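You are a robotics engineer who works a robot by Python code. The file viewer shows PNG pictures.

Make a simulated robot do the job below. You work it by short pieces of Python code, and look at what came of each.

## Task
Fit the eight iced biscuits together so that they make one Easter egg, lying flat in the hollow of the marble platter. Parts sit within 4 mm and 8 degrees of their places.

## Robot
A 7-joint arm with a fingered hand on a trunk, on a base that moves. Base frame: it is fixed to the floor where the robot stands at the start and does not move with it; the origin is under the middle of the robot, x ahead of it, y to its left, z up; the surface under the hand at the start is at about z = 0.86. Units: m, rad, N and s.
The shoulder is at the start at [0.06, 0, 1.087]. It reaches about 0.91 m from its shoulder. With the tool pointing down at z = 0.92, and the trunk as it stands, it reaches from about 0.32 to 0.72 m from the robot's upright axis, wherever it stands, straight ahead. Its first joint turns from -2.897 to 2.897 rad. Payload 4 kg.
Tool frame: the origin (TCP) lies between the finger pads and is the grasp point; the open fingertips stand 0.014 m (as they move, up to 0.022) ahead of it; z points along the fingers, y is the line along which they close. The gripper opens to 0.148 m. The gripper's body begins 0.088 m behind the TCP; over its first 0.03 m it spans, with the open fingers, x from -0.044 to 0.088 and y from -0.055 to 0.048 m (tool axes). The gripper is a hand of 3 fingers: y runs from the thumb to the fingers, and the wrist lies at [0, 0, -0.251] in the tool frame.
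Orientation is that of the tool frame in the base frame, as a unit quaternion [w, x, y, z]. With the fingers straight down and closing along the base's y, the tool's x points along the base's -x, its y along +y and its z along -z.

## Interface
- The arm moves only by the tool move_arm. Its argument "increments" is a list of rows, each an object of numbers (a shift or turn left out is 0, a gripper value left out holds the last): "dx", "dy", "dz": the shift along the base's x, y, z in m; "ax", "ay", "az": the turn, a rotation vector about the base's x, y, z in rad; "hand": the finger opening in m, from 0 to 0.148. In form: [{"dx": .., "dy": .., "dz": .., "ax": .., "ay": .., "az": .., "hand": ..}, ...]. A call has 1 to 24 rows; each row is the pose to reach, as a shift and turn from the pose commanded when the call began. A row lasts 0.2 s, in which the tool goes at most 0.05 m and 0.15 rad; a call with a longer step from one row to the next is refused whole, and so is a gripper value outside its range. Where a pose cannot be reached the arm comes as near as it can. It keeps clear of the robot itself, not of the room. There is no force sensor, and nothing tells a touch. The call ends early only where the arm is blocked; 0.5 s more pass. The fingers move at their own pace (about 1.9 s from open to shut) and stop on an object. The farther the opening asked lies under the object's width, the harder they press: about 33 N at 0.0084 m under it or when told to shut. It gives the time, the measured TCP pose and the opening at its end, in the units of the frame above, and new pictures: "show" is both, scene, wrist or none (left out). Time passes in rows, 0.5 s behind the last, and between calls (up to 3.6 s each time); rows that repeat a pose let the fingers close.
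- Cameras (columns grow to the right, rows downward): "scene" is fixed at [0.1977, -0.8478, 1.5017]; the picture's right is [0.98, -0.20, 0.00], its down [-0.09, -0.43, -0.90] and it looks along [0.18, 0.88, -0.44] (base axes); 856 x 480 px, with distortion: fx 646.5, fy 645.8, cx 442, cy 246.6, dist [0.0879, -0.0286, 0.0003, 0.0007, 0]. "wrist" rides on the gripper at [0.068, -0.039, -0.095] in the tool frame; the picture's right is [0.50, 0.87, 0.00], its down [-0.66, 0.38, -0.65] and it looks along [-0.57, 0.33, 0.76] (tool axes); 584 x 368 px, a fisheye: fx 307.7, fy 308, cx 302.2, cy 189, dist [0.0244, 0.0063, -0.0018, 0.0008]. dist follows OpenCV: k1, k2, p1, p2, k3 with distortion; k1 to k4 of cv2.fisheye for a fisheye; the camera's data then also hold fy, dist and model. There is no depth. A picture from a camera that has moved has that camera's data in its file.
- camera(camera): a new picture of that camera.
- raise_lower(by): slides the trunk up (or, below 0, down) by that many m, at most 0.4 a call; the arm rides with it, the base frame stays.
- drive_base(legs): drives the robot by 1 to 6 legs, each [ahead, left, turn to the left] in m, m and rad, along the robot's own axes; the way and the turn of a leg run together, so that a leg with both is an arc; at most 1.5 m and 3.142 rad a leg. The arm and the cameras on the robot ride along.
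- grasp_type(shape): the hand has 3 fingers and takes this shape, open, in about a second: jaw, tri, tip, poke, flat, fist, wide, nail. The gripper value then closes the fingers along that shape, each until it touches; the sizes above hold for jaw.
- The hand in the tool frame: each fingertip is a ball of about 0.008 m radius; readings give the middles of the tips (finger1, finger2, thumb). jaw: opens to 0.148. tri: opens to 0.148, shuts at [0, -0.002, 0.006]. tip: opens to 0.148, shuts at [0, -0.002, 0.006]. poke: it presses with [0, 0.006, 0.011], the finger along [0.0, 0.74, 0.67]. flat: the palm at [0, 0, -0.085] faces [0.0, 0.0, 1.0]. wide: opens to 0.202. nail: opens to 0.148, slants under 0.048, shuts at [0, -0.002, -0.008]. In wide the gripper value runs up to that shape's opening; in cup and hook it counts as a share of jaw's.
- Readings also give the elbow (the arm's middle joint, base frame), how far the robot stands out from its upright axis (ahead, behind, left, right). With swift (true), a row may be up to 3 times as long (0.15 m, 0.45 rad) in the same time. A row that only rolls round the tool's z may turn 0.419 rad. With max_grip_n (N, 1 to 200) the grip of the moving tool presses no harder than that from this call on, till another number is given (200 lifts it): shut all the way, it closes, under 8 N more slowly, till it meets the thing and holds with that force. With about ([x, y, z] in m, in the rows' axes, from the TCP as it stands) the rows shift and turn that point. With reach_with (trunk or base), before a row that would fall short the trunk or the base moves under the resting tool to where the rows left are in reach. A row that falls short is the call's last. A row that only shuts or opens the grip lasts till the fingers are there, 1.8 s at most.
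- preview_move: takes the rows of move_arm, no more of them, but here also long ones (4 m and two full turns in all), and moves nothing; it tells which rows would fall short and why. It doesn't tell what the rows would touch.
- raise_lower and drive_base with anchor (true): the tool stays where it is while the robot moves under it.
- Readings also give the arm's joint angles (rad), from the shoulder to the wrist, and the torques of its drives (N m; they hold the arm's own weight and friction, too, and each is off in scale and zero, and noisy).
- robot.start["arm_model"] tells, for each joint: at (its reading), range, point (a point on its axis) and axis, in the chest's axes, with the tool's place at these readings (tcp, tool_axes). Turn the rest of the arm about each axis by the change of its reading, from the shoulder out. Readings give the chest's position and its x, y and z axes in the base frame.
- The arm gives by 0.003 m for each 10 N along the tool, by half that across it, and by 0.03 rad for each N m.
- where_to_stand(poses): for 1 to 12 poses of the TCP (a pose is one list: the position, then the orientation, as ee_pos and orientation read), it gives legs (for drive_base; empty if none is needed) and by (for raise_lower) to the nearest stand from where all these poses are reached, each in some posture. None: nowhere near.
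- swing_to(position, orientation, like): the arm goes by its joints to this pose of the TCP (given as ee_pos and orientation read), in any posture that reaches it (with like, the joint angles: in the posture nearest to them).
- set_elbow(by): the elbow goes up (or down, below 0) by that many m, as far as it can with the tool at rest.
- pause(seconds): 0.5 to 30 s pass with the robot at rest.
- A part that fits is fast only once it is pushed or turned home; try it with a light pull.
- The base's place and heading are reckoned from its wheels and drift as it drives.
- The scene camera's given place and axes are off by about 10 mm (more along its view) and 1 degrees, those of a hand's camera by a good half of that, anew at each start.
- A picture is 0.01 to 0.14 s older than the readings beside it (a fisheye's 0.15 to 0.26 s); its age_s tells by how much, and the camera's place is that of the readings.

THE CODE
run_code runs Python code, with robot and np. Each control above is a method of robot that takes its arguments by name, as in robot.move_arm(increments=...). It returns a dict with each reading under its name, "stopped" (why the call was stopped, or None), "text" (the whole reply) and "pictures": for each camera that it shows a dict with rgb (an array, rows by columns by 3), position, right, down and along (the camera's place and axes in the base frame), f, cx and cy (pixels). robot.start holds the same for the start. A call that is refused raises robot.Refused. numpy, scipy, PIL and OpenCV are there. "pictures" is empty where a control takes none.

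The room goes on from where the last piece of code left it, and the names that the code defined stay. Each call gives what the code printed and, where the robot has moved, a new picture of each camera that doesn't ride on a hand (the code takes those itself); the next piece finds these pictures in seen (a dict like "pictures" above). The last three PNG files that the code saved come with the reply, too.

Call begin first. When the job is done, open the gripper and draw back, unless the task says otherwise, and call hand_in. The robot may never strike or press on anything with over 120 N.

Request:
begin()

```text
The code runs in /workdir/runs/start0.
t: 0.0
ee_pos: [0.3465, -0.0763, 1.0949]
orientation: [0.0, 0.0, 1.0, 0.0]
grip_width: 0.1479
shape: jaw
fingertips: [[0.0709, 0.0413, 0.0063], [-0.0712, 0.0405, 0.0059], [-0.0003, -0.0824, 0.0054]]
joint angles: [-0.435, -0.204, -0.606, 2.094, -0.124, 1.22, -1.689]
joint torques: [0.78, -2.95, 1.8, -4.23, -0.02, -0.07, 0.11]
elbow: [0.0346, -0.0363, 1.4233]
trunk travel left (down, up): [-0.522, 0.068]
robot x, y, heading: [-0.002, -0.0026, 0.003]
stands out: [0.429, 0.285, 0.339, 0.261]
chest position: [0.0001, -0.0001, 1.0862]
chest axes: [[1.0, 0.0, 0.0], [0.0, 1.0, 0.0], [0.0, 0.0, 1.0]]
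at 0 s; pictures: scene
```

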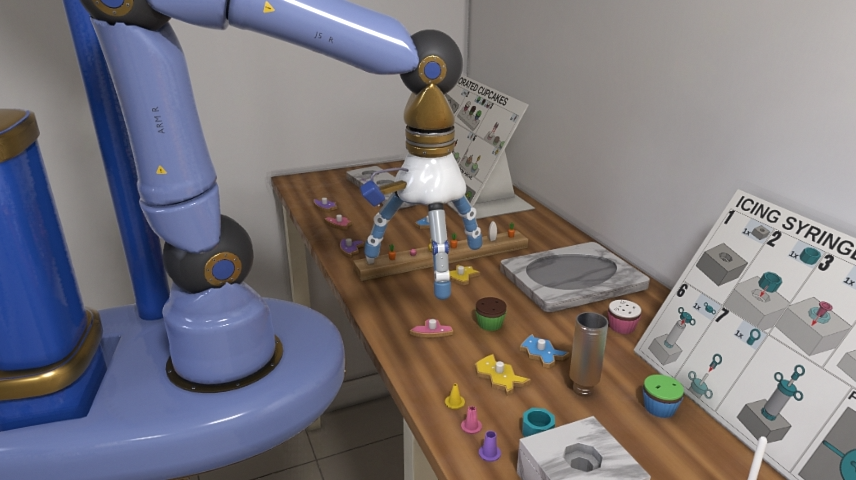

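```python
import numpy as np, cv2
from PIL import Image
print({k:(v if k!='pictures' else None) for k,v in robot.start.items()})
r=robot.camera(camera='wrist')
p=r['pictures']['wrist']
print({k:v for k,v in p.items() if k!='rgb'})
Image.fromarray(p['rgb']).resize((1168,736),Image.LANCZOS).save('w.png')
r=robot.camera(camera='scene')
p=r['pictures']['scene']
print({k:v for k,v in p.items() if k!='rgb'})
Image.fromarray(p['rgb'][130:480,250:720]).resize((470*3,350*3),Image.LANCZOS).save('s.png')
```

```text
{'stopped': None, 'text': 't: 0.0\nee_pos: [0.3465, -0.0763, 1.0949]\norientation: [0.0, 0.0, 1.0, 0.0]\ngrip_width: 0.1479\nshape: jaw\nfingertips: [[0.0709, 0.0413, 0.0063], [-0.0712, 0.0405, 0.0059], [-0.0003, -0.0824, 0.0054]]\njoint angles: [-0.435, -0.204, -0.606, 2.094, -0.124, 1.22, -1.689]\njoint torques: [0.78, -2.95, 1.8, -4.23, -0.02, -0.07, 0.11]\nelbow: [0.0346, -0.0363, 1.4233]\ntrunk travel left (down, up): [-0.522, 0.068]\nrobot x, y, heading: [-0.002, -0.0026, 0.003]\nstands out: [0.429, 0.285, 0.339, 0.261]\nchest position: [0.0001, -0.0001, 1.0862]\nchest axes: [[1.0, 0.0, 0.0], [0.0, 1.0, 0.0], [0.0, 0.0, 1.0]]', 't': 0.0, 'ee_pos': [0.3465, -0.0763, 1.0949], 'orientation': [0.0, 0.0, 1.0, 0.0], 'grip_width': 0.1479, 'shape': 'jaw', 'fingertips': [[0.0709, 0.0413, 0.0063], [-0.0712, 0.0405, 0.0059], [-0.0003, -0.0824, 0.0054]], 'joint angles': [-0.435, -0.204, -0.606, 2.094, -0.124, 1.22, -1.689], 'joint torques': [0.78, -2.95, 1.8, -4.23, -0.02, -0.07, 0.11], 'elbow': [0.0346, -0.0363, 1.4233], 'trunk travel left (down, up)': [-0.522, 0.068], 'robot x, y, heading': [-0.002, -0.0026, 0.003], 'stands out': [0.429, 0.285, 0.339, 0.261], 'chest position': [0.0001, -0.0001, 1.0862], 'chest axes': [[1.0, 0.0, 0.0], [0.0, 1.0, 0.0], [0.0, 0.0, 1.0]], 'pictures':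 None, 'arm_model': {'at': [-0.43494, -0.20455, -0.60615, 2.09352, -0.12357, 1.21929, -1.68948], 'range': [[-2.86234, 2.86234], [-1.46608, 2.05949], [-2.56563, 2.56563], [0.03491, 2.56563], [-2.86234, 2.86234], [-2.00713, 2.00713], [-3.00197, 3.00197]], 'point': [[0.06, 0.0, -0.1617], [0.06, 0.0, 0.0002], [0.0414, -0.0087, 0.0991], [0.0334, -0.0353, 0.3359], [0.1418, -0.0528, 0.3343], [0.3468, -0.0772, 0.2586], [0.3468, -0.0772, 0.1886]], 'axis': [[0.0, 0.0, -1.0], [-0.4213, 0.9069, 0.0], [-0.1842, -0.0856, 0.9792], [0.1596, 0.9804, 0.1157], [0.9323, -0.1112, -0.3443], [0.1184, 0.993, 0.0], [0.0, 0.0, -1.0]], 'slides': [False, False, False, False, False, False, False], 'tcp': [0.3468, -0.0772, 0.0079], 'tool_axes': [[-1.0, 0.0001, 0.0], [0.0001, 1.0, 0.0], [0.0, 0.0, -1.0]]}}
{'position': array([ 0.2797, -0.1168,  1.1898]), 'right': array([-5.015e-01,  8.652e-01, -1.000e-04]), 'down': array([0.6549, 0.3797, 0.6534]), 'along': array([ 0.5654,  0.3276, -0.7569]), 'f': 307.7, 'cx': 302.2, 'cy': 189.0, 'fy': 308.0, 'dist': array([ 0.0244,  0.0063, -0.0018,  0.0008]), 'model': 'fisheye', 'age_s': 0.209}
{'position': array([ 0.1977, -0.8478,  1.5017]), 'right': array([ 0.9789, -0.2045,  0.    ]), 'down': array([-0.0896, -0.4288, -0.8989]), 'along': array([ 0.1838,  0.8799, -0.4381]), 'f': 646.5, 'cx': 442.0, 'cy': 246.6, 'fy': 645.8, 'dist': array([ 0.0879, -0.0286,  0.0003,  0.0007,  0.    ]), 'model': 'radial', 'age_s': 0.102}
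at 0 s; pictures: w.png, s.png
```

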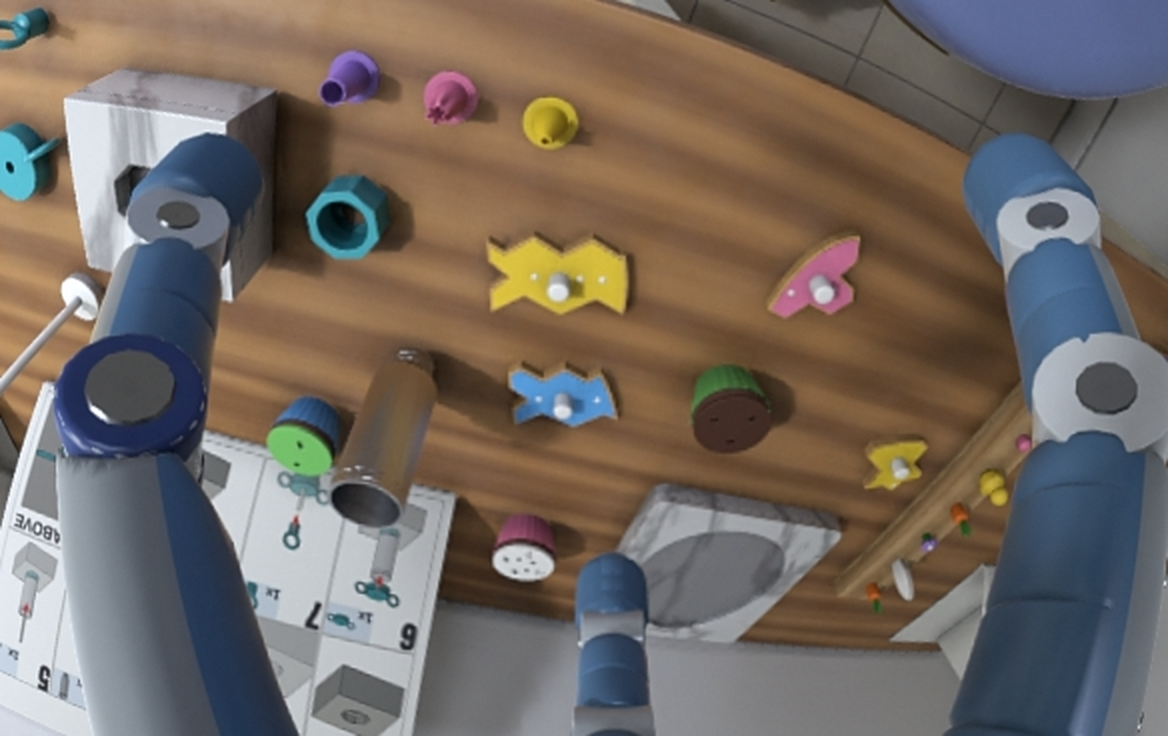

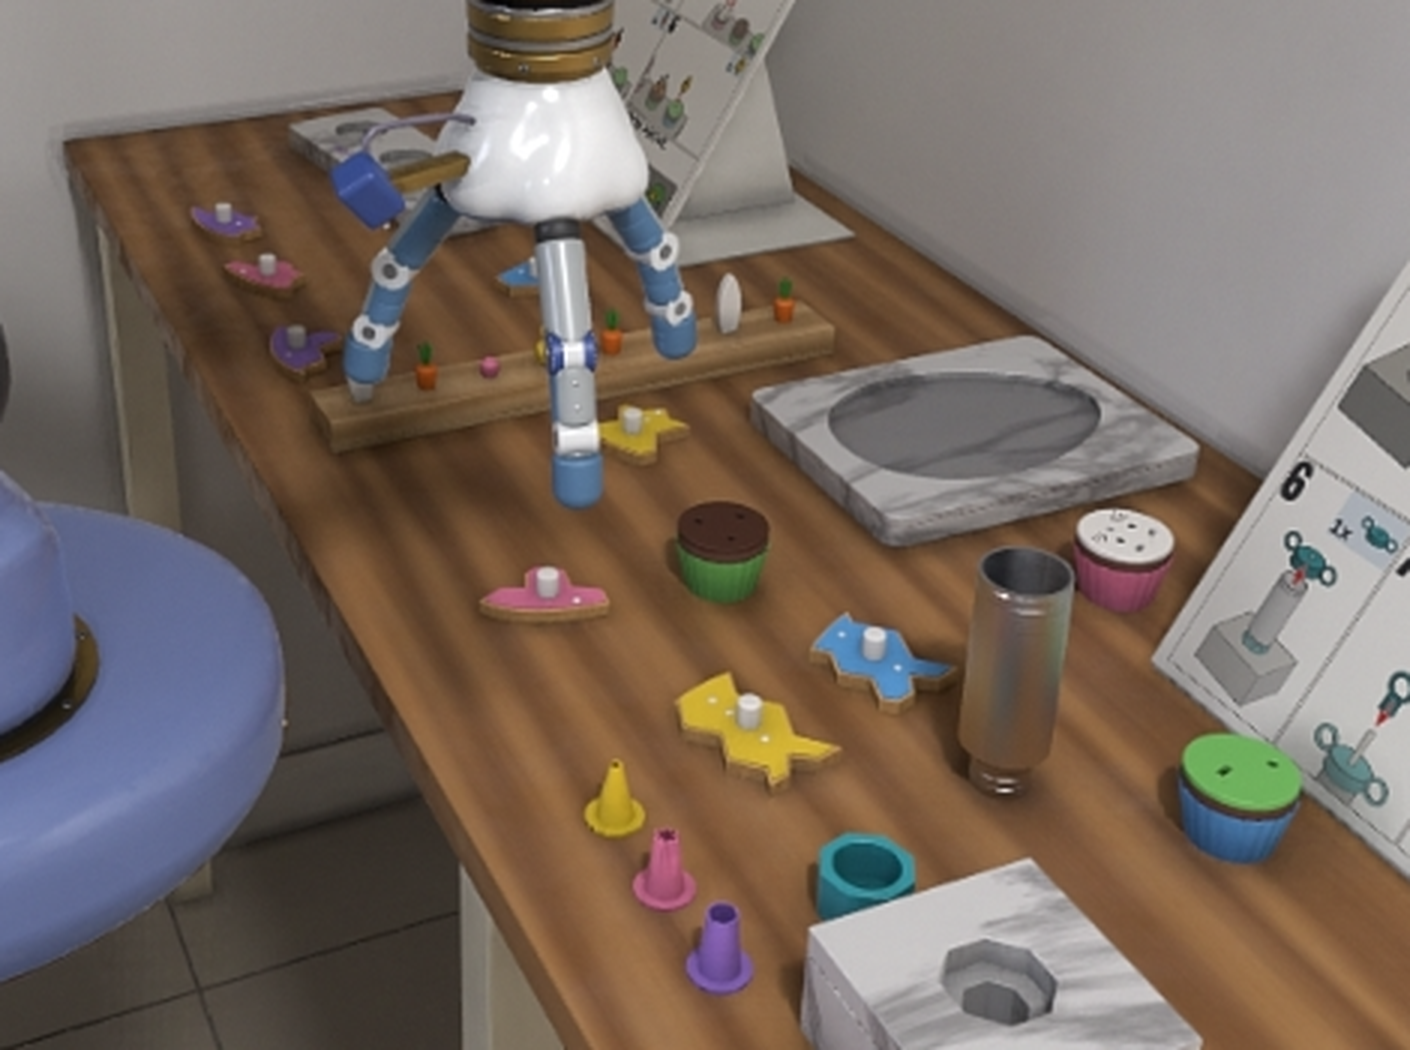

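```python
import pickle
from scipy.spatial.transform import Rotation as Rot
def q2R(q): return Rot.from_quat([q[1],q[2],q[3],q[0]]).as_matrix()
def R2q(R):
    q=Rot.from_matrix(R).as_quat(); return [q[3],q[0],q[1],q[2]]
def camR(p):
    R=np.stack([p['right'],p['down'],p['along']],1)
    u,s,vt=np.linalg.svd(R); return u@vt
def proj(p,X):
    X=np.asarray(X,float); sh=X.shape[:-1]
    c=(X.reshape(-1,3)-p['position'])@camR(p)
    d=p['dist']
    if p['model']=='fisheye':
        r=np.hypot(c[:,0],c[:,1])+1e-12; th=np.arctan2(r,c[:,2])
        td=th*(1+d[0]*th**2+d[1]*th**4+d[2]*th**6+d[3]*th**8)
        x=c[:,0]/r*td; y=c[:,1]/r*td
    else:
        a=c[:,0]/c[:,2]; b=c[:,1]/c[:,2]; r2=a*a+b*b
        k=1+d[0]*r2+d[1]*r2**2+d[4]*r2**3
        x=a*k+2*d[2]*a*b+d[3]*(r2+2*a*a); y=b*k+d[2]*(r2+2*b*b)+2*d[3]*a*b
        bad=(c[:,2]<=0)|(r2>1.5); x[bad]=1e3
    return np.stack([p['f']*x+p['cx'],p['fy']*y+p['cy']],1).reshape(sh+(2,))
def rays(p,uv):
    uv=np.asarray(uv,float).reshape(-1,2)
    x=(uv[:,0]-p['cx'])/p['f']; y=(uv[:,1]-p['cy'])/p['fy']; d=p['dist']
    if p['model']=='fisheye':
        td=np.hypot(x,y)+1e-12; th=td.copy()
        for i in range(20): th=td/(1+d[0]*th**2+d[1]*th**4+d[2]*th**6+d[3]*th**8)
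        c=np.stack([x/td*np.sin(th),y/td*np.sin(th),np.cos(th)],1)
    else:
        K=np.array([[p['f'],0,p['cx']],[0,p['fy'],p['cy']],[0,0,1]])
        u=cv2.undistortPoints(uv.reshape(-1,1,2),K,np.array(d)).reshape(-1,2)
        c=np.c_[u,np.ones(len(u))]; c/=np.linalg.norm(c,axis=1)[:,None]
    return c@camR(p).T
def back(p,uv,z):
    d=rays(p,uv); t=(z-p['position'][2])/d[:,2]
    return p['position']+d*t[:,None]
def ortho(p,x0,x1,y0,y1,z,res=0.001,grid=None):
    # top view: image right = +x, image up = +y
    xs=np.arange(x0,x1,res); ys=np.arange(y1,y0,-res)
    X,Y=np.meshgrid(xs,ys)
    uv=proj(p,np.stack([X,Y,np.full_like(X,z)],-1)).astype(np.float32)
    im=cv2.remap(p['rgb'],uv[...,0],uv[...,1],cv2.INTER_CUBIC)
    if grid:
        im=im.copy()
        for g in np.arange(np.ceil(x0/grid)*grid,x1,grid):
            c=int(round((g-x0)/res)); cv2.line(im,(c,0),(c,10),(255,255,255),1); cv2.putText(im,'%.2f'%g,(c+2,22),0,0.4,(255,255,255),1)
            for h in np.arange(np.ceil(y0/grid)*grid,y1,grid):
                cv2.drawMarker(im,(c,int(round((y1-h)/res))),(255,255,255),cv2.MARKER_CROSS,5,1)
        for g in np.arange(np.ceil(y0/grid)*grid,y1,grid):
            c=int(round((y1-g)/res)); cv2.line(im,(0,c),(10,c),(255,255,255),1); cv2.putText(im,'%.2f'%g,(12,c+4),0,0.4,(255,255,255),1)
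    return im
def save(im,n): Image.fromarray(im).save(n)
S0=r['pictures']['scene']
W0=robot.camera(camera='wrist')['pictures']['wrist']
save(ortho(S0,0.2,0.95,-0.45,0.9,0.865,0.0012,0.1),'s.png')
save(ortho(W0,0.2,0.95,-0.45,0.5,0.865,0.001,0.1),'w.png')
```

```text
at 0 s; pictures: s.png, w.png
```

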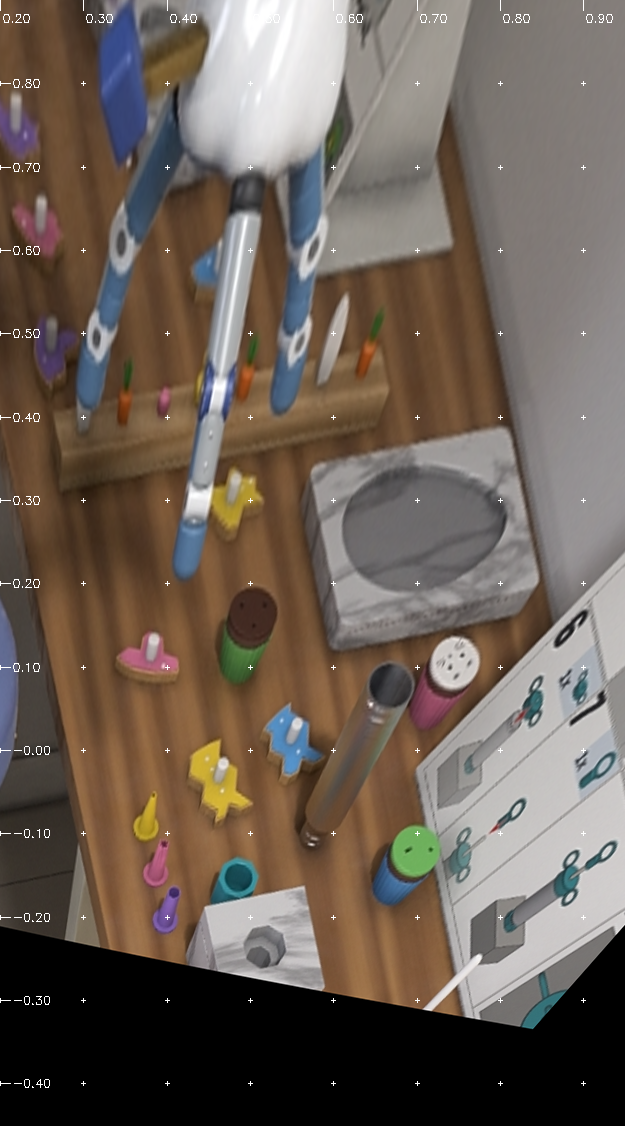

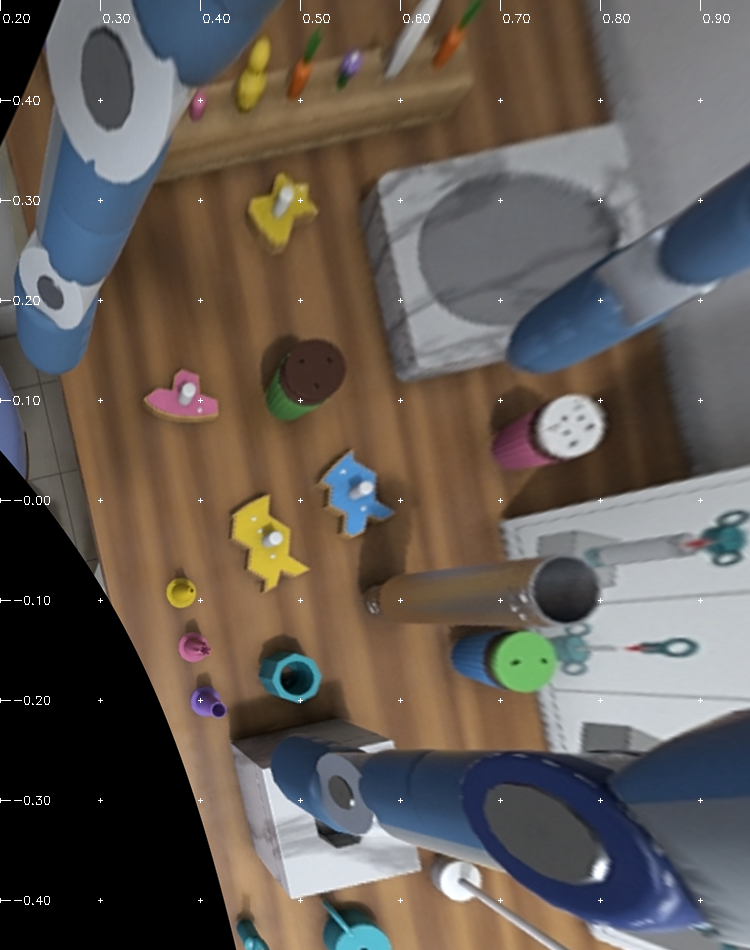

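```python
st=dict(robot.start)
def upd(r):
    global st
    if 'ee_pos' in r: st=r
    if r.get('stopped'): print('STOPPED:',r['stopped'])
    return r
def cur(): return np.array(st['ee_pos']),q2R(st['orientation'])
Rdown=np.diag([-1.,1,-1])
def Rz(a): return Rot.from_rotvec([0,0,a]).as_matrix()
def Ry(a): return Rot.from_rotvec([0,a,0]).as_matrix()
def Rx(a): return Rot.from_rotvec([a,0,0]).as_matrix()
D=np.pi/180
def mkrows(dp,rv,step=0.03,rstep=0.1,hand=None):
    n=int(max(1,np.ceil(np.linalg.norm(dp)/step),np.ceil(np.linalg.norm(rv)/rstep)))
    rows=[]
    for i in range(1,n+1):
        s=i/n
        row=dict(dx=float(dp[0]*s),dy=float(dp[1]*s),dz=float(dp[2]*s),ax=float(rv[0]*s),ay=float(rv[1]*s),az=float(rv[2]*s))
        if hand is not None: row['hand']=float(hand)
        rows.append(row)
    return rows
def pose(p,R): return [float(v) for v in p]+[float(v) for v in R2q(R)]
for P in [[0.62,0.225,0.91],[0.69,0.24,0.91],[0.76,0.26,0.91]]:
    print(P,robot.where_to_stand(poses=[pose(P,Rdown)])['text'])
print(robot.where_to_stand(poses=[pose(P,Rdown) for P in [[0.76,0.26,0.91],[0.22,0.73,0.88],[0.46,-0.04,0.88]]])['text'])
p0,R0=cur()
for P in [[0.62,0.225,0.91],[0.69,0.24,0.91],[0.76,0.26,0.91]]:
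    dp=np.array(P)-p0
    print(P,robot.preview_move(increments=[dict(dx=dp[0],dy=dp[1],dz=dp[2])])['text'])
```

```text
[0.62, 0.225, 0.91] legs: [[0.15, 0.225, 0.0]]
by: -0.2
[0.69, 0.24, 0.91] legs: [[0.15, 0.225, 0.0]]
by: -0.2
[0.76, 0.26, 0.91] legs: [[0.225, 0.3, 0.0], [0.0, 0.0, 0.262]]
by: -0.2
legs: [[0.225, 0.3, 0.0], [0.0, 0.0, 0.262]]
by: -0.2
[0.62, 0.225, 0.91] every row is in reach
fingertips at the last pose, as now bent (base frame): [[0.549, 0.265, 0.904], [0.691, 0.265, 0.904], [0.62, 0.142, 0.904]]
[0.69, 0.24, 0.91] would fall short: row 1 (row 1: the arm is stretched; short by 0.018 m and 0.0 rad; no clear posture reaches the last pose from here; it does with the base 0.1 m ahead and 0.0 to the left; it does with the tool turned by [0.0, -0.262, 0.0] rad about the base axes; with reach_with the robot looks for a place from which the rows are in reach)
fingertips at the last pose, as now bent (base frame): [[0.619, 0.28, 0.904], [0.761, 0.28, 0.904], [0.69, 0.157, 0.904]]
[0.76, 0.26, 0.91] would fall short: row 1 (row 1: the arm is stretched; short by 0.103 m and 0.0 rad; no clear posture reaches the last pose from here; it does with the base 0.2 m ahead and 0.0 to the left; with reach_with the robot looks for a place from which the rows are in reach)
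fingertips at the last pose, as now bent (base frame): [[0.689, 0.3, 0.904], [0.831, 0.3, 0.904], [0.76, 0.177, 0.904]]
at 0 s; pictures: scene
```

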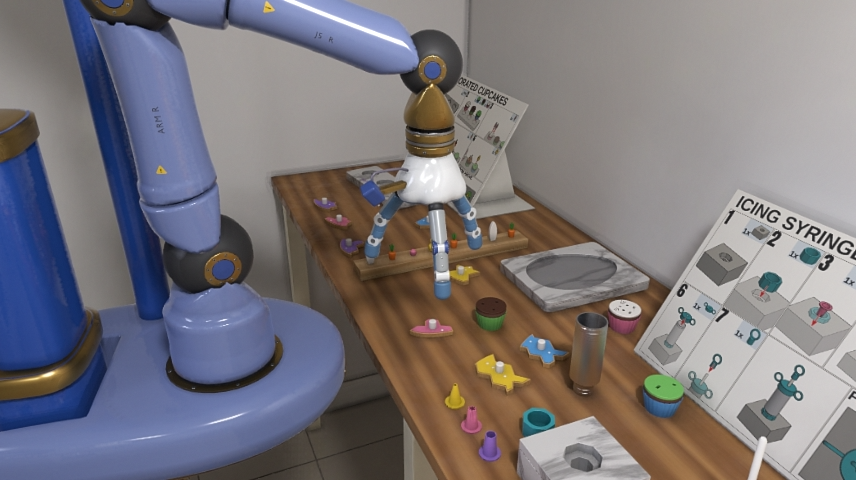

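```python
for z in [0.95,0.92,0.9,0.88,0.86,0.84,0.82,0.8]:
    print(z, proj(S0,[[0.06,0,z]]).round(0))
print(proj(S0,[[0.06,0,1.087]]))
save(ortho(S0,-0.3,0.5,-0.35,0.6,0.925,0.0012,0.1),'s.png')
save(np.array(Image.fromarray(S0['rgb'][150:480,0:450]).resize((1350,990),Image.LANCZOS)),'s2.png')
```

```text
0.95 [[233. 345.]]
0.92 [[236. 361.]]
0.9 [[237. 372.]]
0.88 [[239. 383.]]
0.86 [[241. 394.]]
0.84 [[243. 404.]]
0.82 [[244. 414.]]
0.8 [[246. 425.]]
[[219.19521032 262.19500075]]
at 0 s; pictures: s.png, s2.png
```

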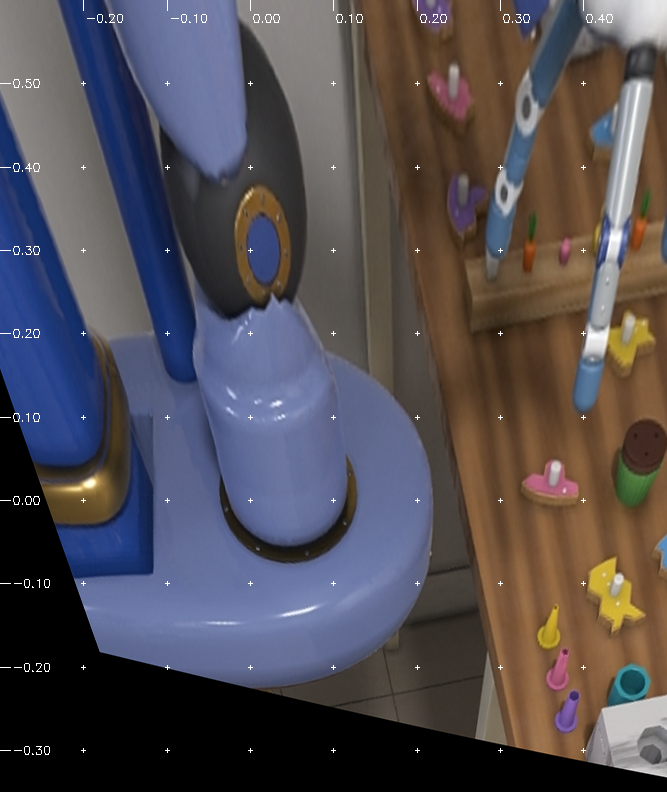

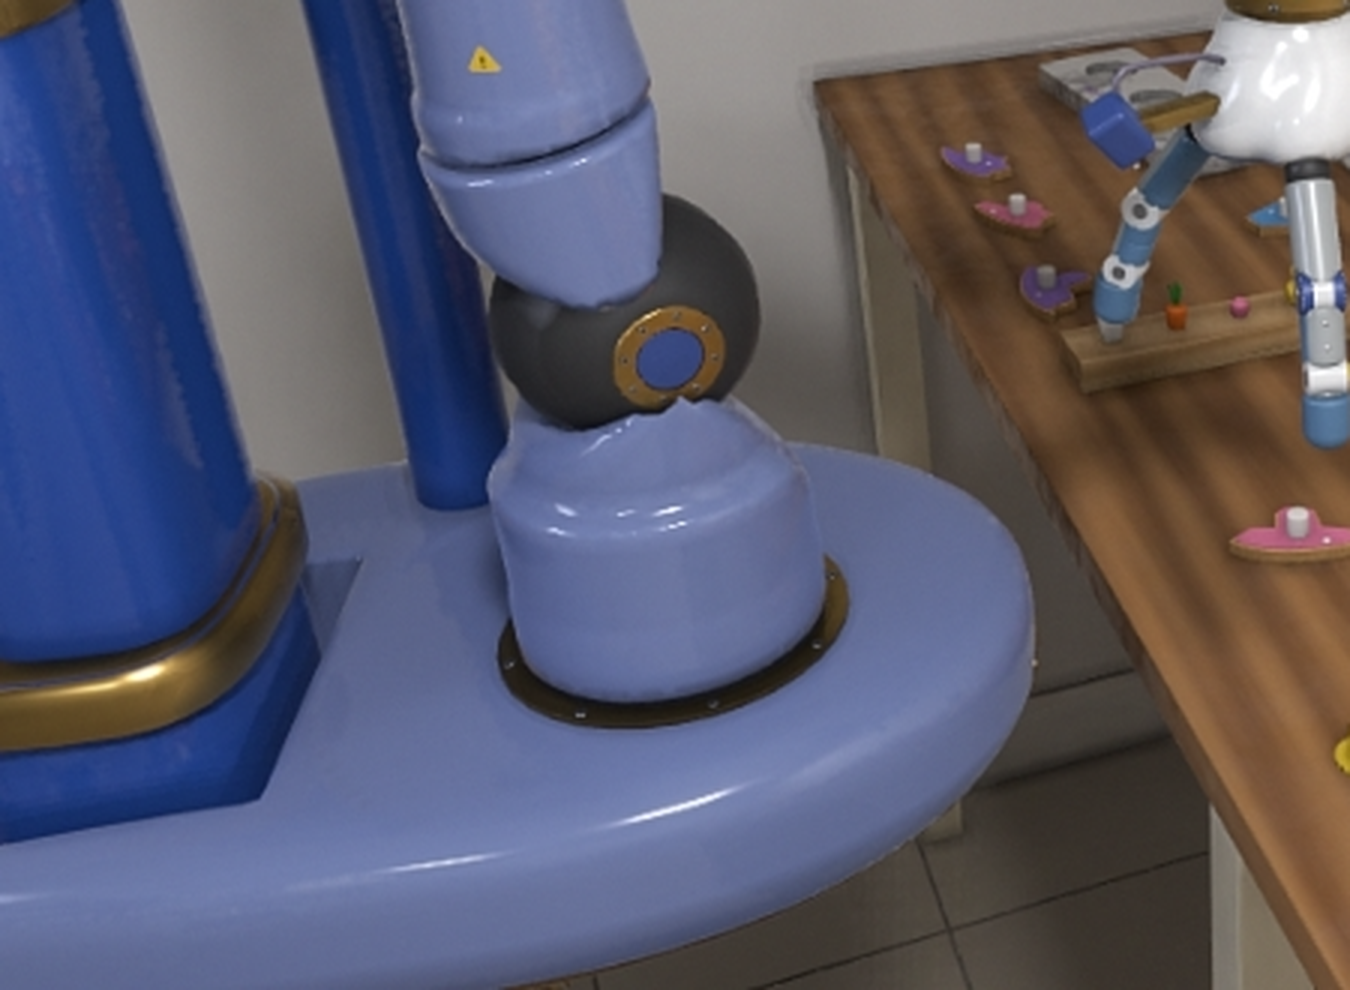

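```python
def goto(p=None,R=None,hand=None,step=0.035,rstep=0.12,hold=0,**kw):
    for it in range(6):
        p0,R0=cur()
        pp=p0 if p is None else np.array(p,float); RR=R0 if R is None else R
        dp=pp-p0; rv=Rot.from_matrix(RR@R0.T).as_rotvec()
        rows=mkrows(dp,rv,step,rstep,hand)
        last=len(rows)+hold<=24
        rows=rows+[rows[-1]]*hold if last else rows[:min(20,len(rows))]
        r=upd(robot.move_arm(increments=rows,**kw))
        if last or r.get('stopped'): break
    p1,R1=cur()
    e=np.linalg.norm(p1-pp); ea=np.linalg.norm(Rot.from_matrix(RR@R1.T).as_rotvec())
    if e>0.004 or ea>0.02: print('goto err',(p1-pp).round(4),round(ea,3),r['text'][:300])
    return r
def preview(p,R):
    p0,R0=cur(); dp=np.array(p)-p0; rv=Rot.from_matrix(R@R0.T).as_rotvec()
    rows=mkrows(dp,rv,0.08,0.25)[:24]
    return robot.preview_move(increments=rows)['text']
shots=[]
def shot(tag=''):
    r=robot.camera(camera='wrist'); p=dict(r['pictures']['wrist'])
    if 'ee_pos' in r: upd(r)
    p['tp'],p['tR']=cur(); p['tag']=tag; p['tips']=np.array(st['fingertips']); p['q']=st['joint angles']; p['base']=st['robot x, y, heading']; p['gw']=st['grip_width']
    shots.append(p); return p
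def big(p,n='w.png',s=2): save(np.array(Image.fromarray(p['rgb']).resize((int(p['rgb'].shape[1]*s),int(p['rgb'].shape[0]*s)),Image.LANCZOS)),n)
r=upd(robot.raise_lower(by=0.066)); print(r['text'])
print(preview([0.22,-0.33,1.16],Rz(40*D)@Rdown))
```

```text
t: 1.4
ee_pos: [0.3465, -0.0774, 1.1602]
orientation: [0.0, 0.0, 1.0, 0.0]
grip_width: 0.1479
shape: jaw
fingertips: [[0.0709, 0.0413, 0.0063], [-0.0712, 0.0405, 0.0059], [-0.0003, -0.0824, 0.0054]]
joint angles: [-0.433, -0.204, -0.606, 2.094, -0.122, 1.218, -1.689]
joint torques: [0.88, -3.23, 2.21, -4.3, -0.09, 0.05, 0.13]
elbow: [0.035, -0.0361, 1.487]
trunk travel left (down, up): [-0.588, 0.002]
robot x, y, heading: [-0.002, -0.0026, 0.003]
stands out: [0.429, 0.285, 0.339, 0.261]
chest position: [0.0007, 0.0005, 1.1534]
chest axes: [[1.0, 0.0, 0.0], [0.0, 1.0, 0.0], [0.0, 0.0, 1.0]]
every row is in reach
fingertips at the last pose, as now bent (base frame): [[0.14, -0.344, 1.155], [0.248, -0.253, 1.155], [0.273, -0.393, 1.155]]
at 1 s; pictures: scene
```

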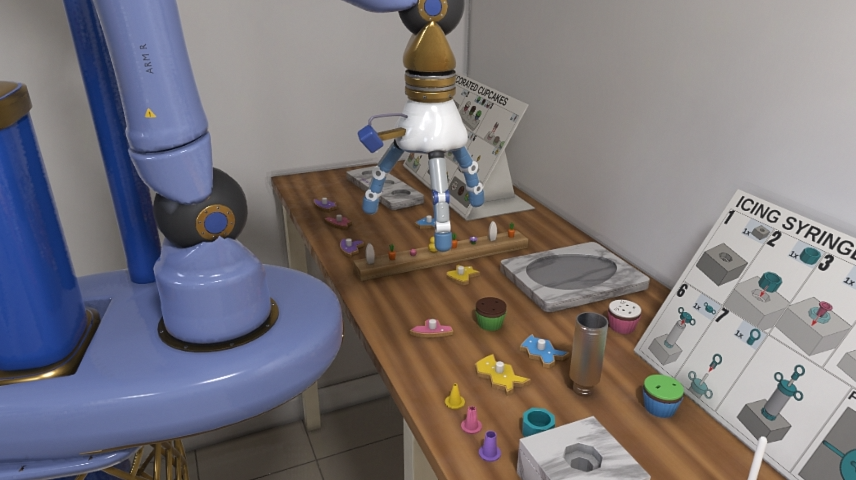

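```python
print(preview([0.24,-0.42,1.16],Rz(50*D)@Rdown))
r=goto([0.24,-0.42,1.16],Rz(50*D)@Rdown); print(r['text'])
p=shot('side'); big(p)
```

```text
every row is in reach
fingertips at the last pose, as now bent (base frame): [[0.163, -0.448, 1.155], [0.255, -0.339, 1.155], [0.303, -0.473, 1.155]]
t: 5.0
ee_pos: [0.2394, -0.4175, 1.1622]
orientation: [0.0, -0.423, 0.906, 0.0]
grip_width: 0.1479
shape: jaw
fingertips: [[0.0709, 0.0413, 0.0063], [-0.0712, 0.0405, 0.0059], [-0.0003, -0.0824, 0.0054]]
joint angles: [-1.072, -0.922, -1.466, 1.545, -0.922, 1.67, -2.901]
joint torques: [1.24, 11.06, 9.85, -1.95, -0.08, -0.18, 0.12]
elbow: [-0.0351, -0.2506, 1.359]
joints allow a turn about the tool's z of: [6.283, -0.175]
trunk travel left (down, up): [-0.588, 0.002]
robot x, y, heading: [-0.002, -0.0026, 0.003]
stands out: [0.314, 0.285, 0.339, 0.526]
chest position: [0.0006, 0.0004, 1.1536]
chest axes: [[1.0, 0.0, 0.0], [0.0, 1.0, 0.0], [0.0, 0.0, 1.0]]
at 5 s; pictures: scene, w.png
```

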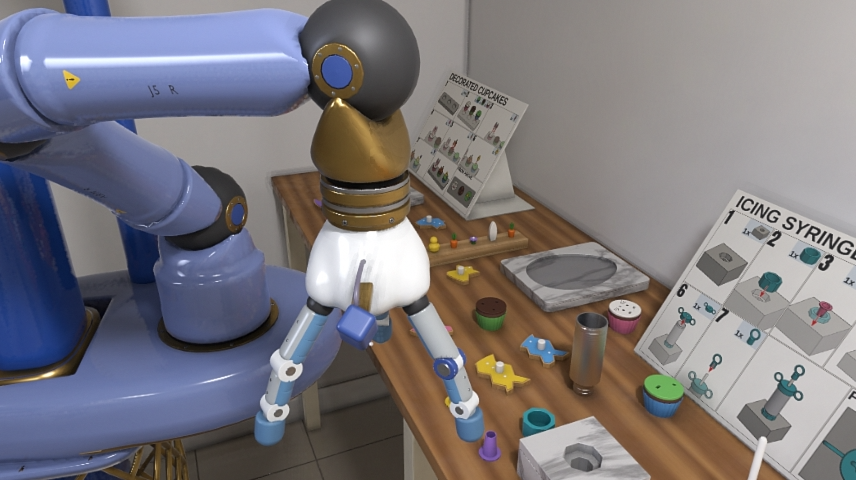

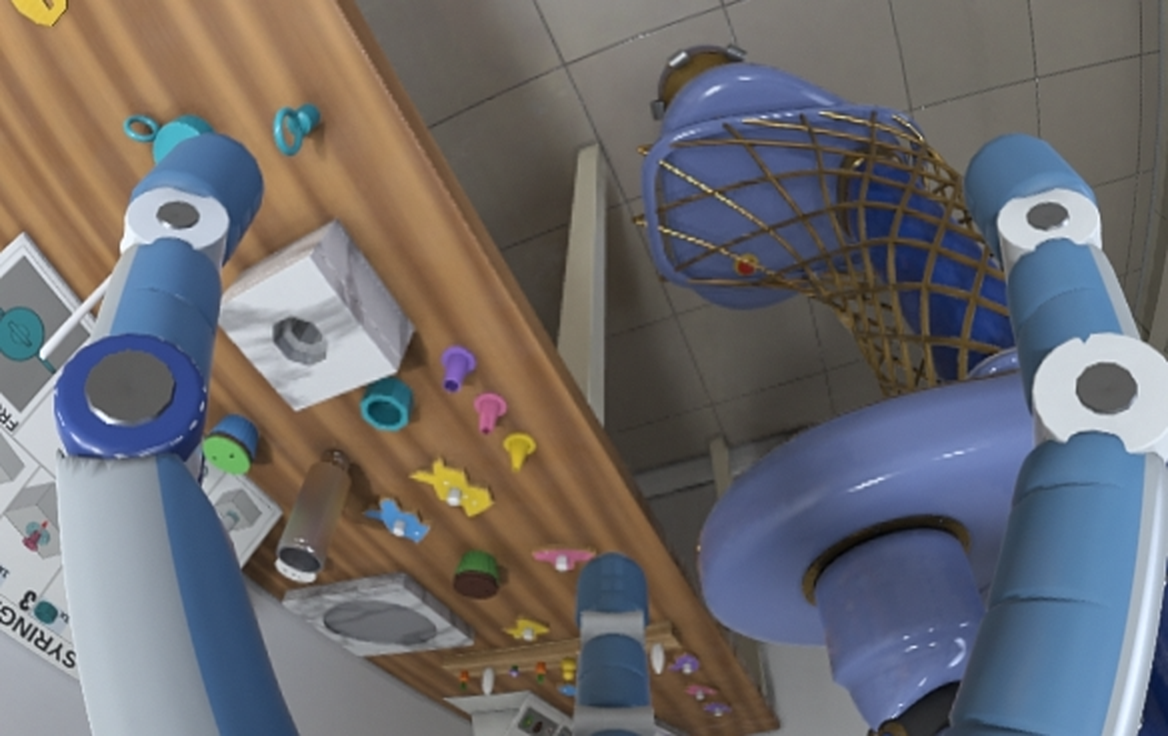

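```python
p=shots[-1]
print('leg foot',back(p,np.array([[580,148],[597,143]])/2,0))
print('far leg foot',back(p,np.array([[710,440],[722,437]])/2,0))
for z in [0.05,0.15,0.25,0.3,0.35]:
    print(z,back(p,np.array([[643,190],[655,150],[660,265],[660,100],[700,48],[740,305]])/2,z).round(3)[:,:2].tolist())
save(ortho(p,-0.5,0.7,-0.6,1.2,0.0,0.002,0.1),'w.png')
save(np.array(Image.fromarray(p['rgb'][0:240,250:520]).resize((270*4,240*4),Image.LANCZOS)),'w2.png')
```

```text
leg foot [[ 0.35234127 -0.06401711  0.        ]
 [ 0.31496918 -0.0687579   0.        ]]
far leg foot [[0.1425358  0.87497389 0.        ]
 [0.10577221 0.86872276 0.        ]]
0.05 [[0.235, 0.034], [0.198, -0.051], [0.222, 0.223], [0.173, -0.155], [0.083, -0.25], [0.045, 0.363]]
0.15 [[0.234, -0.01], [0.2, -0.088], [0.223, 0.164], [0.178, -0.184], [0.095, -0.27], [0.06, 0.292]]
0.25 [[0.233, -0.054], [0.202, -0.125], [0.223, 0.104], [0.182, -0.212], [0.107, -0.291], [0.075, 0.221]]
0.3 [[0.233, -0.076], [0.203, -0.143], [0.223, 0.075], [0.184, -0.226], [0.112, -0.301], [0.082, 0.186]]
0.35 [[0.232, -0.098], [0.204, -0.162], [0.223, 0.045], [0.186, -0.24], [0.118, -0.311], [0.09, 0.15]]
at 5 s; pictures: w.png, w2.png
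```

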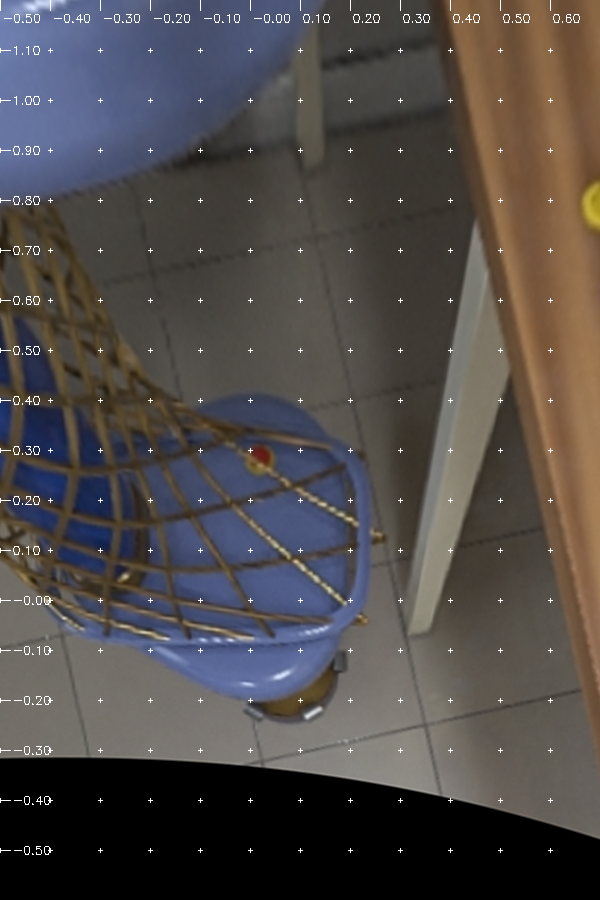

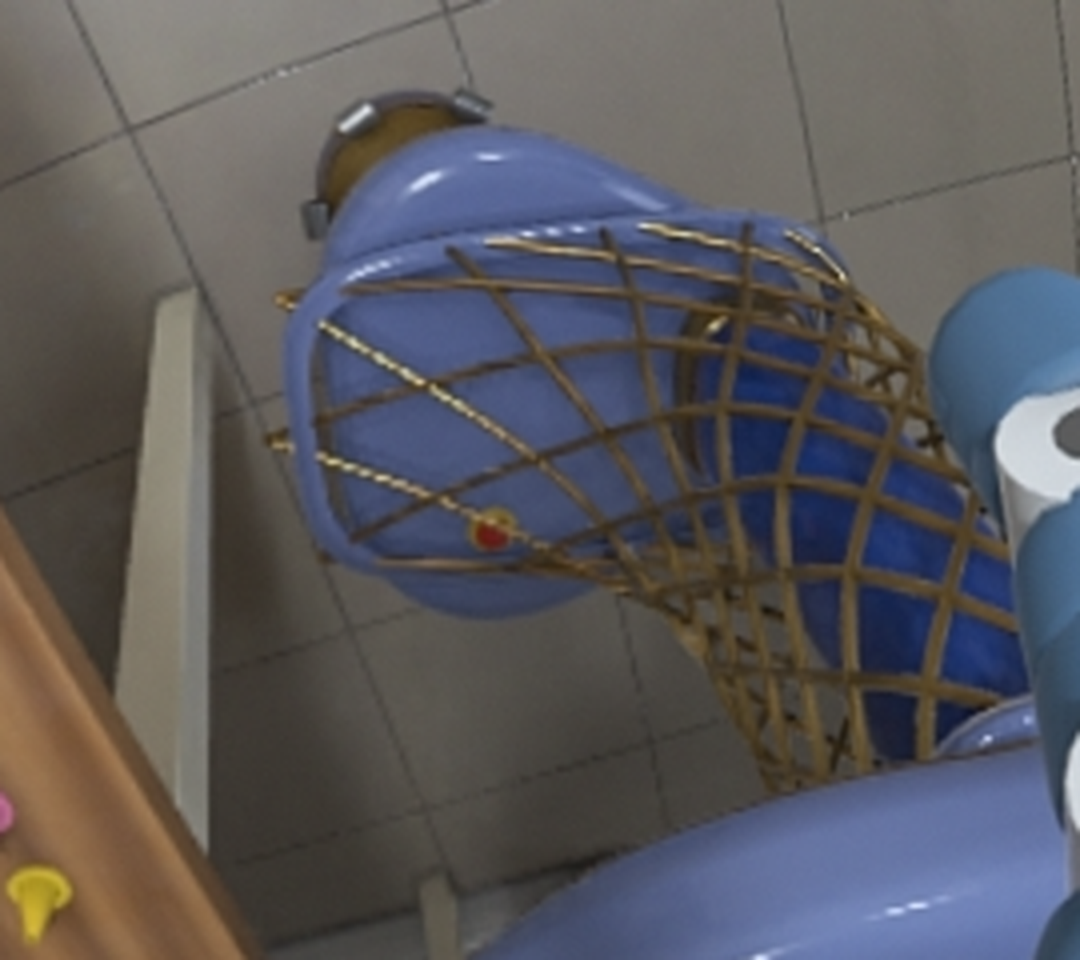

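```python
C_T=np.array([0.068,-0.039,-0.095])
p=shots[-1]; CR_T=p['tR'].T@camR(p); print(CR_T.round(4), p['tR'].T@(p['position']-p['tp']))
def viewpose(target,yaw,tilt,d):
    # tilt: degrees that the camera axis is brought toward vertical
    R=Rz(yaw*D)@Rdown
    ax=R@CR_T[:,0]
    R=Rot.from_rotvec(ax*tilt*D).as_matrix()@R
    al=R@CR_T[:,2]
    c=np.array(target)-al*d
    return c-R@C_T,R
for tl in [0,20,-20]:
    P,R=viewpose([0.46,0.04,0.87],0,tl,0.3); print(tl,P.round(3),(R@CR_T[:,2]).round(2))
r=goto([0.38,-0.05,1.13],Rdown); print(r['text'])
r=upd(robot.set_elbow(by=0.1)); print(r['text'])
```

```text
[[ 5.001e-01 -6.546e-01 -5.669e-01]
 [ 8.660e-01  3.778e-01  3.277e-01]
 [-3.000e-04 -6.548e-01  7.558e-01]] [ 0.06946743 -0.03900329 -0.0957    ]
0 [ 0.358 -0.019  1.002] [ 0.57  0.33 -0.76]
20 [0.403 0.007 1.034] [ 0.31  0.18 -0.93]
-20 [ 0.325 -0.038  0.953] [ 0.76  0.44 -0.49]
t: 7.8
ee_pos: [0.3776, -0.0522, 1.1282]
orientation: [0.001, 0.003, 1.0, 0.0]
grip_width: 0.1479
shape: jaw
fingertips: [[0.0709, 0.0413, 0.0063], [-0.0712, 0.0405, 0.0059], [-0.0003, -0.0824, 0.0054]]
joint angles: [-1.281, -0.258, -1.272, 2.093, -0.274, 1.14, -1.431]
joint torques: [0.61, 1.28, 3.58, -3.8, -0.05, -0.09, 0.1]
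elbow: [0.0693, -0.0788, 1.4793]
joints allow a turn about the tool's z of: [4.538, -2.443]
trunk travel left (down, up): [-0.588, 0.002]
robot x, y, heading: [-0.002, -0.0026, 0.003]
stands out: [0.462, 0.285, 0.339, 0.261]
chest position: [0.0005, 0.0001, 1.1534]
chest axes: [[1.0, -0.0001, 0.0002], [0.0001, 1.0, 0.0003], [-0.0002, -0.0003, 1.0]]
t: 8.6
ee_pos: [0.3788, -0.0506, 1.1267]
orientation: [0.002, 0.002, 1.0, 0.001]
grip_width: 0.1479
shape: jaw
fingertips: [[0.0709, 0.0413, 0.0063], [-0.0712, 0.0405, 0.0059], [-0.0003, -0.0824, 0.0054]]
joint angles: [-1.173, -0.19, -1.213, 2.091, -0.195, 1.122, -1.517]
joint torques: [0.57, -0.64, 2.47, -4.07, -0.06, 0.03, 0.14]
elbow: [0.0724, -0.0585, 1.4867]
out of reach, approached as far as the arm can: row 1
trunk travel left (down, up): [-0.588, 0.002]
robot x, y, heading: [-0.002, -0.0026, 0.003]
stands out: [0.463, 0.285, 0.34, 0.261]
chest position: [0.0007, 0.0007, 1.1532]
chest axes: [[1.0, 0.0, 0.0], [0.0, 1.0, -0.0003], [0.0, 0.0003, 1.0]]
at 9 s; pictures: scene
```

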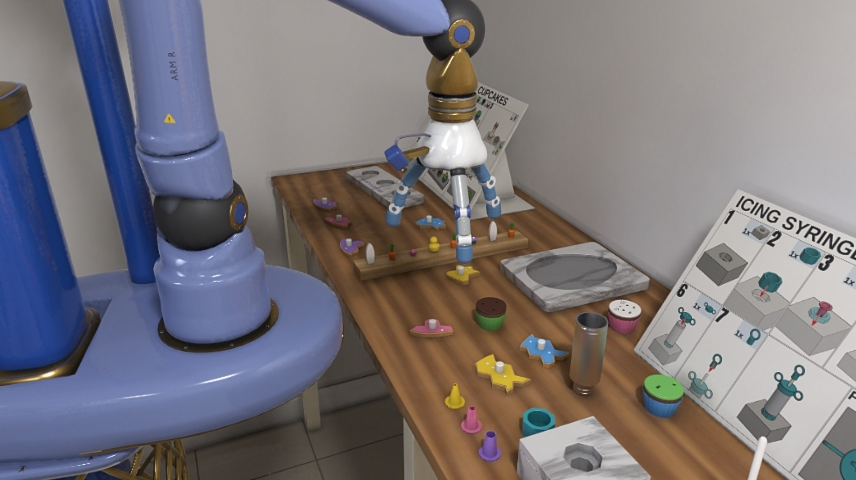

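```python
TIPS=np.array([[0.071,0.041,0.006],[-0.071,0.041,0.006],[0,-0.082,0.006]])
def settle(t=0.6): upd(robot.pause(seconds=t))
def view(target,yaw,tilt,d,tag='',zmin=1.015,dry=False):
    P,R=viewpose(target,yaw,tilt,d)
    tp=P+TIPS@R.T
    pv=preview(P,R)
    ok=pv.startswith('every')
    if dry or not ok or tp[:,2].min()<zmin:
        print('view',yaw,tilt,d,P.round(3),'tips',tp.round(2).tolist(),pv[:150] if not ok else 'ok'); return None
    goto(P,R); settle(); return shot(tag)
T=[0.47,0.03,0.87]
plan=[(T,0,20,0.31),(T,-30,35,0.31),(T,-70,15,0.33),(T,-110,15,0.33),(T,-150,10,0.34),(T,-190,5,0.35),(T,40,20,0.31)]
for a in plan: view(*a,dry=True)
```

```text
view 0 20 0.31 [ 0.41  -0.005  1.044] tips [[0.34, 0.04, 1.05], [0.47, 0.03, 1.01], [0.41, -0.09, 1.05]] ok
view -30 35 0.31 [0.448 0.03  1.056] tips [[0.41, 0.1, 1.07], [0.51, 0.03, 1.0], [0.41, -0.04, 1.07]] ok
view -70 15 0.33 [0.399 0.09  1.055] tips [[0.41, 0.17, 1.06], [0.46, 0.04, 1.03], [0.32, 0.06, 1.06]] ok
view -110 15 0.33 [0.454 0.122 1.055] tips [[0.52, 0.17, 1.06], [0.47, 0.05, 1.03], [0.38, 0.15, 1.06]] ok
view -150 10 0.34 [0.527 0.129 1.055] tips [[0.61, 0.13, 1.06], [0.49, 0.06, 1.03], [0.49, 0.2, 1.06]] ok
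view -190 5 0.35 [0.597 0.077 1.052] tips [[0.66, 0.02, 1.05], [0.52, 0.05, 1.04], [0.61, 0.16, 1.05]] would fall short: row 10, 11, 12 (row 10: joint 2, 7 at its end (1 is at the shoulder); short by 0.006 m and 0.07 rad; another posture of the arm reac
view 40 20 0.31 [ 0.447 -0.035  1.044] tips [[0.37, -0.05, 1.05], [0.47, 0.04, 1.01], [0.5, -0.1, 1.05]] ok
at 9 s; pictures: scene
```

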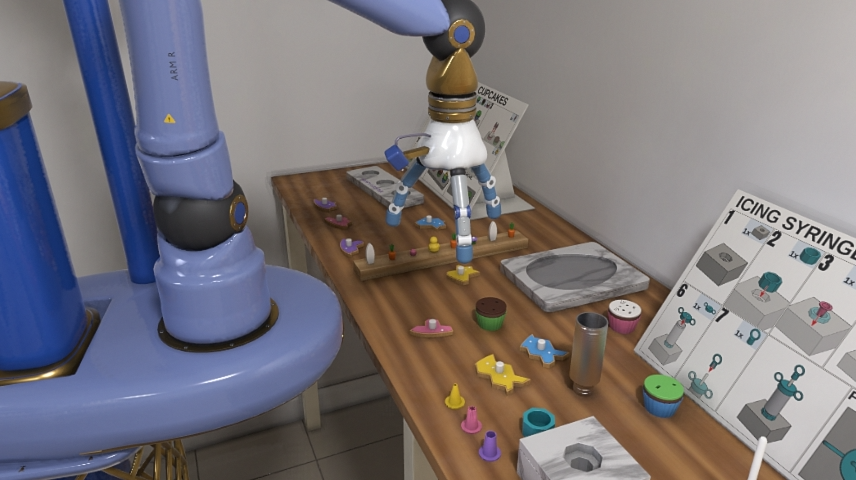

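```python
def sheet(ps,n='sheet.png',cols=2,s=1):
    ims=[p['rgb'] if isinstance(p,dict) else p for p in ps]
    while len(ims)%cols: ims.append(np.zeros_like(ims[0]))
    im=np.vstack([np.hstack(ims[i:i+cols]) for i in range(0,len(ims),cols)])
    if s!=1: im=cv2.resize(im,None,fx=s,fy=s,interpolation=cv2.INTER_CUBIC)
    save(im,n)
n0=len(shots)
for a in [(T,40,20,0.31),(T,0,20,0.28),(T,-30,35,0.29),(T,-70,15,0.28),(T,-110,15,0.28),(T,-150,10,0.30)]:
    view(*a,tag='cal',zmin=0.975)
sheet(shots[n0:],cols=2); print(st['text'])
```

```text
t: 22.1
ee_pos: [0.5178, 0.1104, 1.0196]
orientation: [-0.062, 0.962, 0.258, 0.062]
grip_width: 0.1479
shape: jaw
fingertips: [[0.0709, 0.0413, 0.0063], [-0.0712, 0.0405, 0.0059], [-0.0003, -0.0824, 0.0054]]
joint angles: [-1.1, 1.002, -1.44, 1.848, 1.222, 1.339, 0.363]
joint torques: [0.77, -11.65, -8.73, -1.75, 0.17, -0.05, 0.08]
elbow: [0.221, 0.2366, 1.3311]
trunk travel left (down, up): [-0.588, 0.002]
robot x, y, heading: [-0.002, -0.0026, 0.003]
stands out: [0.61, 0.285, 0.34, 0.261]
chest position: [0.0006, 0.0006, 1.1535]
chest axes: [[1.0, 0.0, -0.0001], [0.0, 1.0, -0.0002], [0.0001, 0.0002, 1.0]]
at 22 s; pictures: scene, sheet.png
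```

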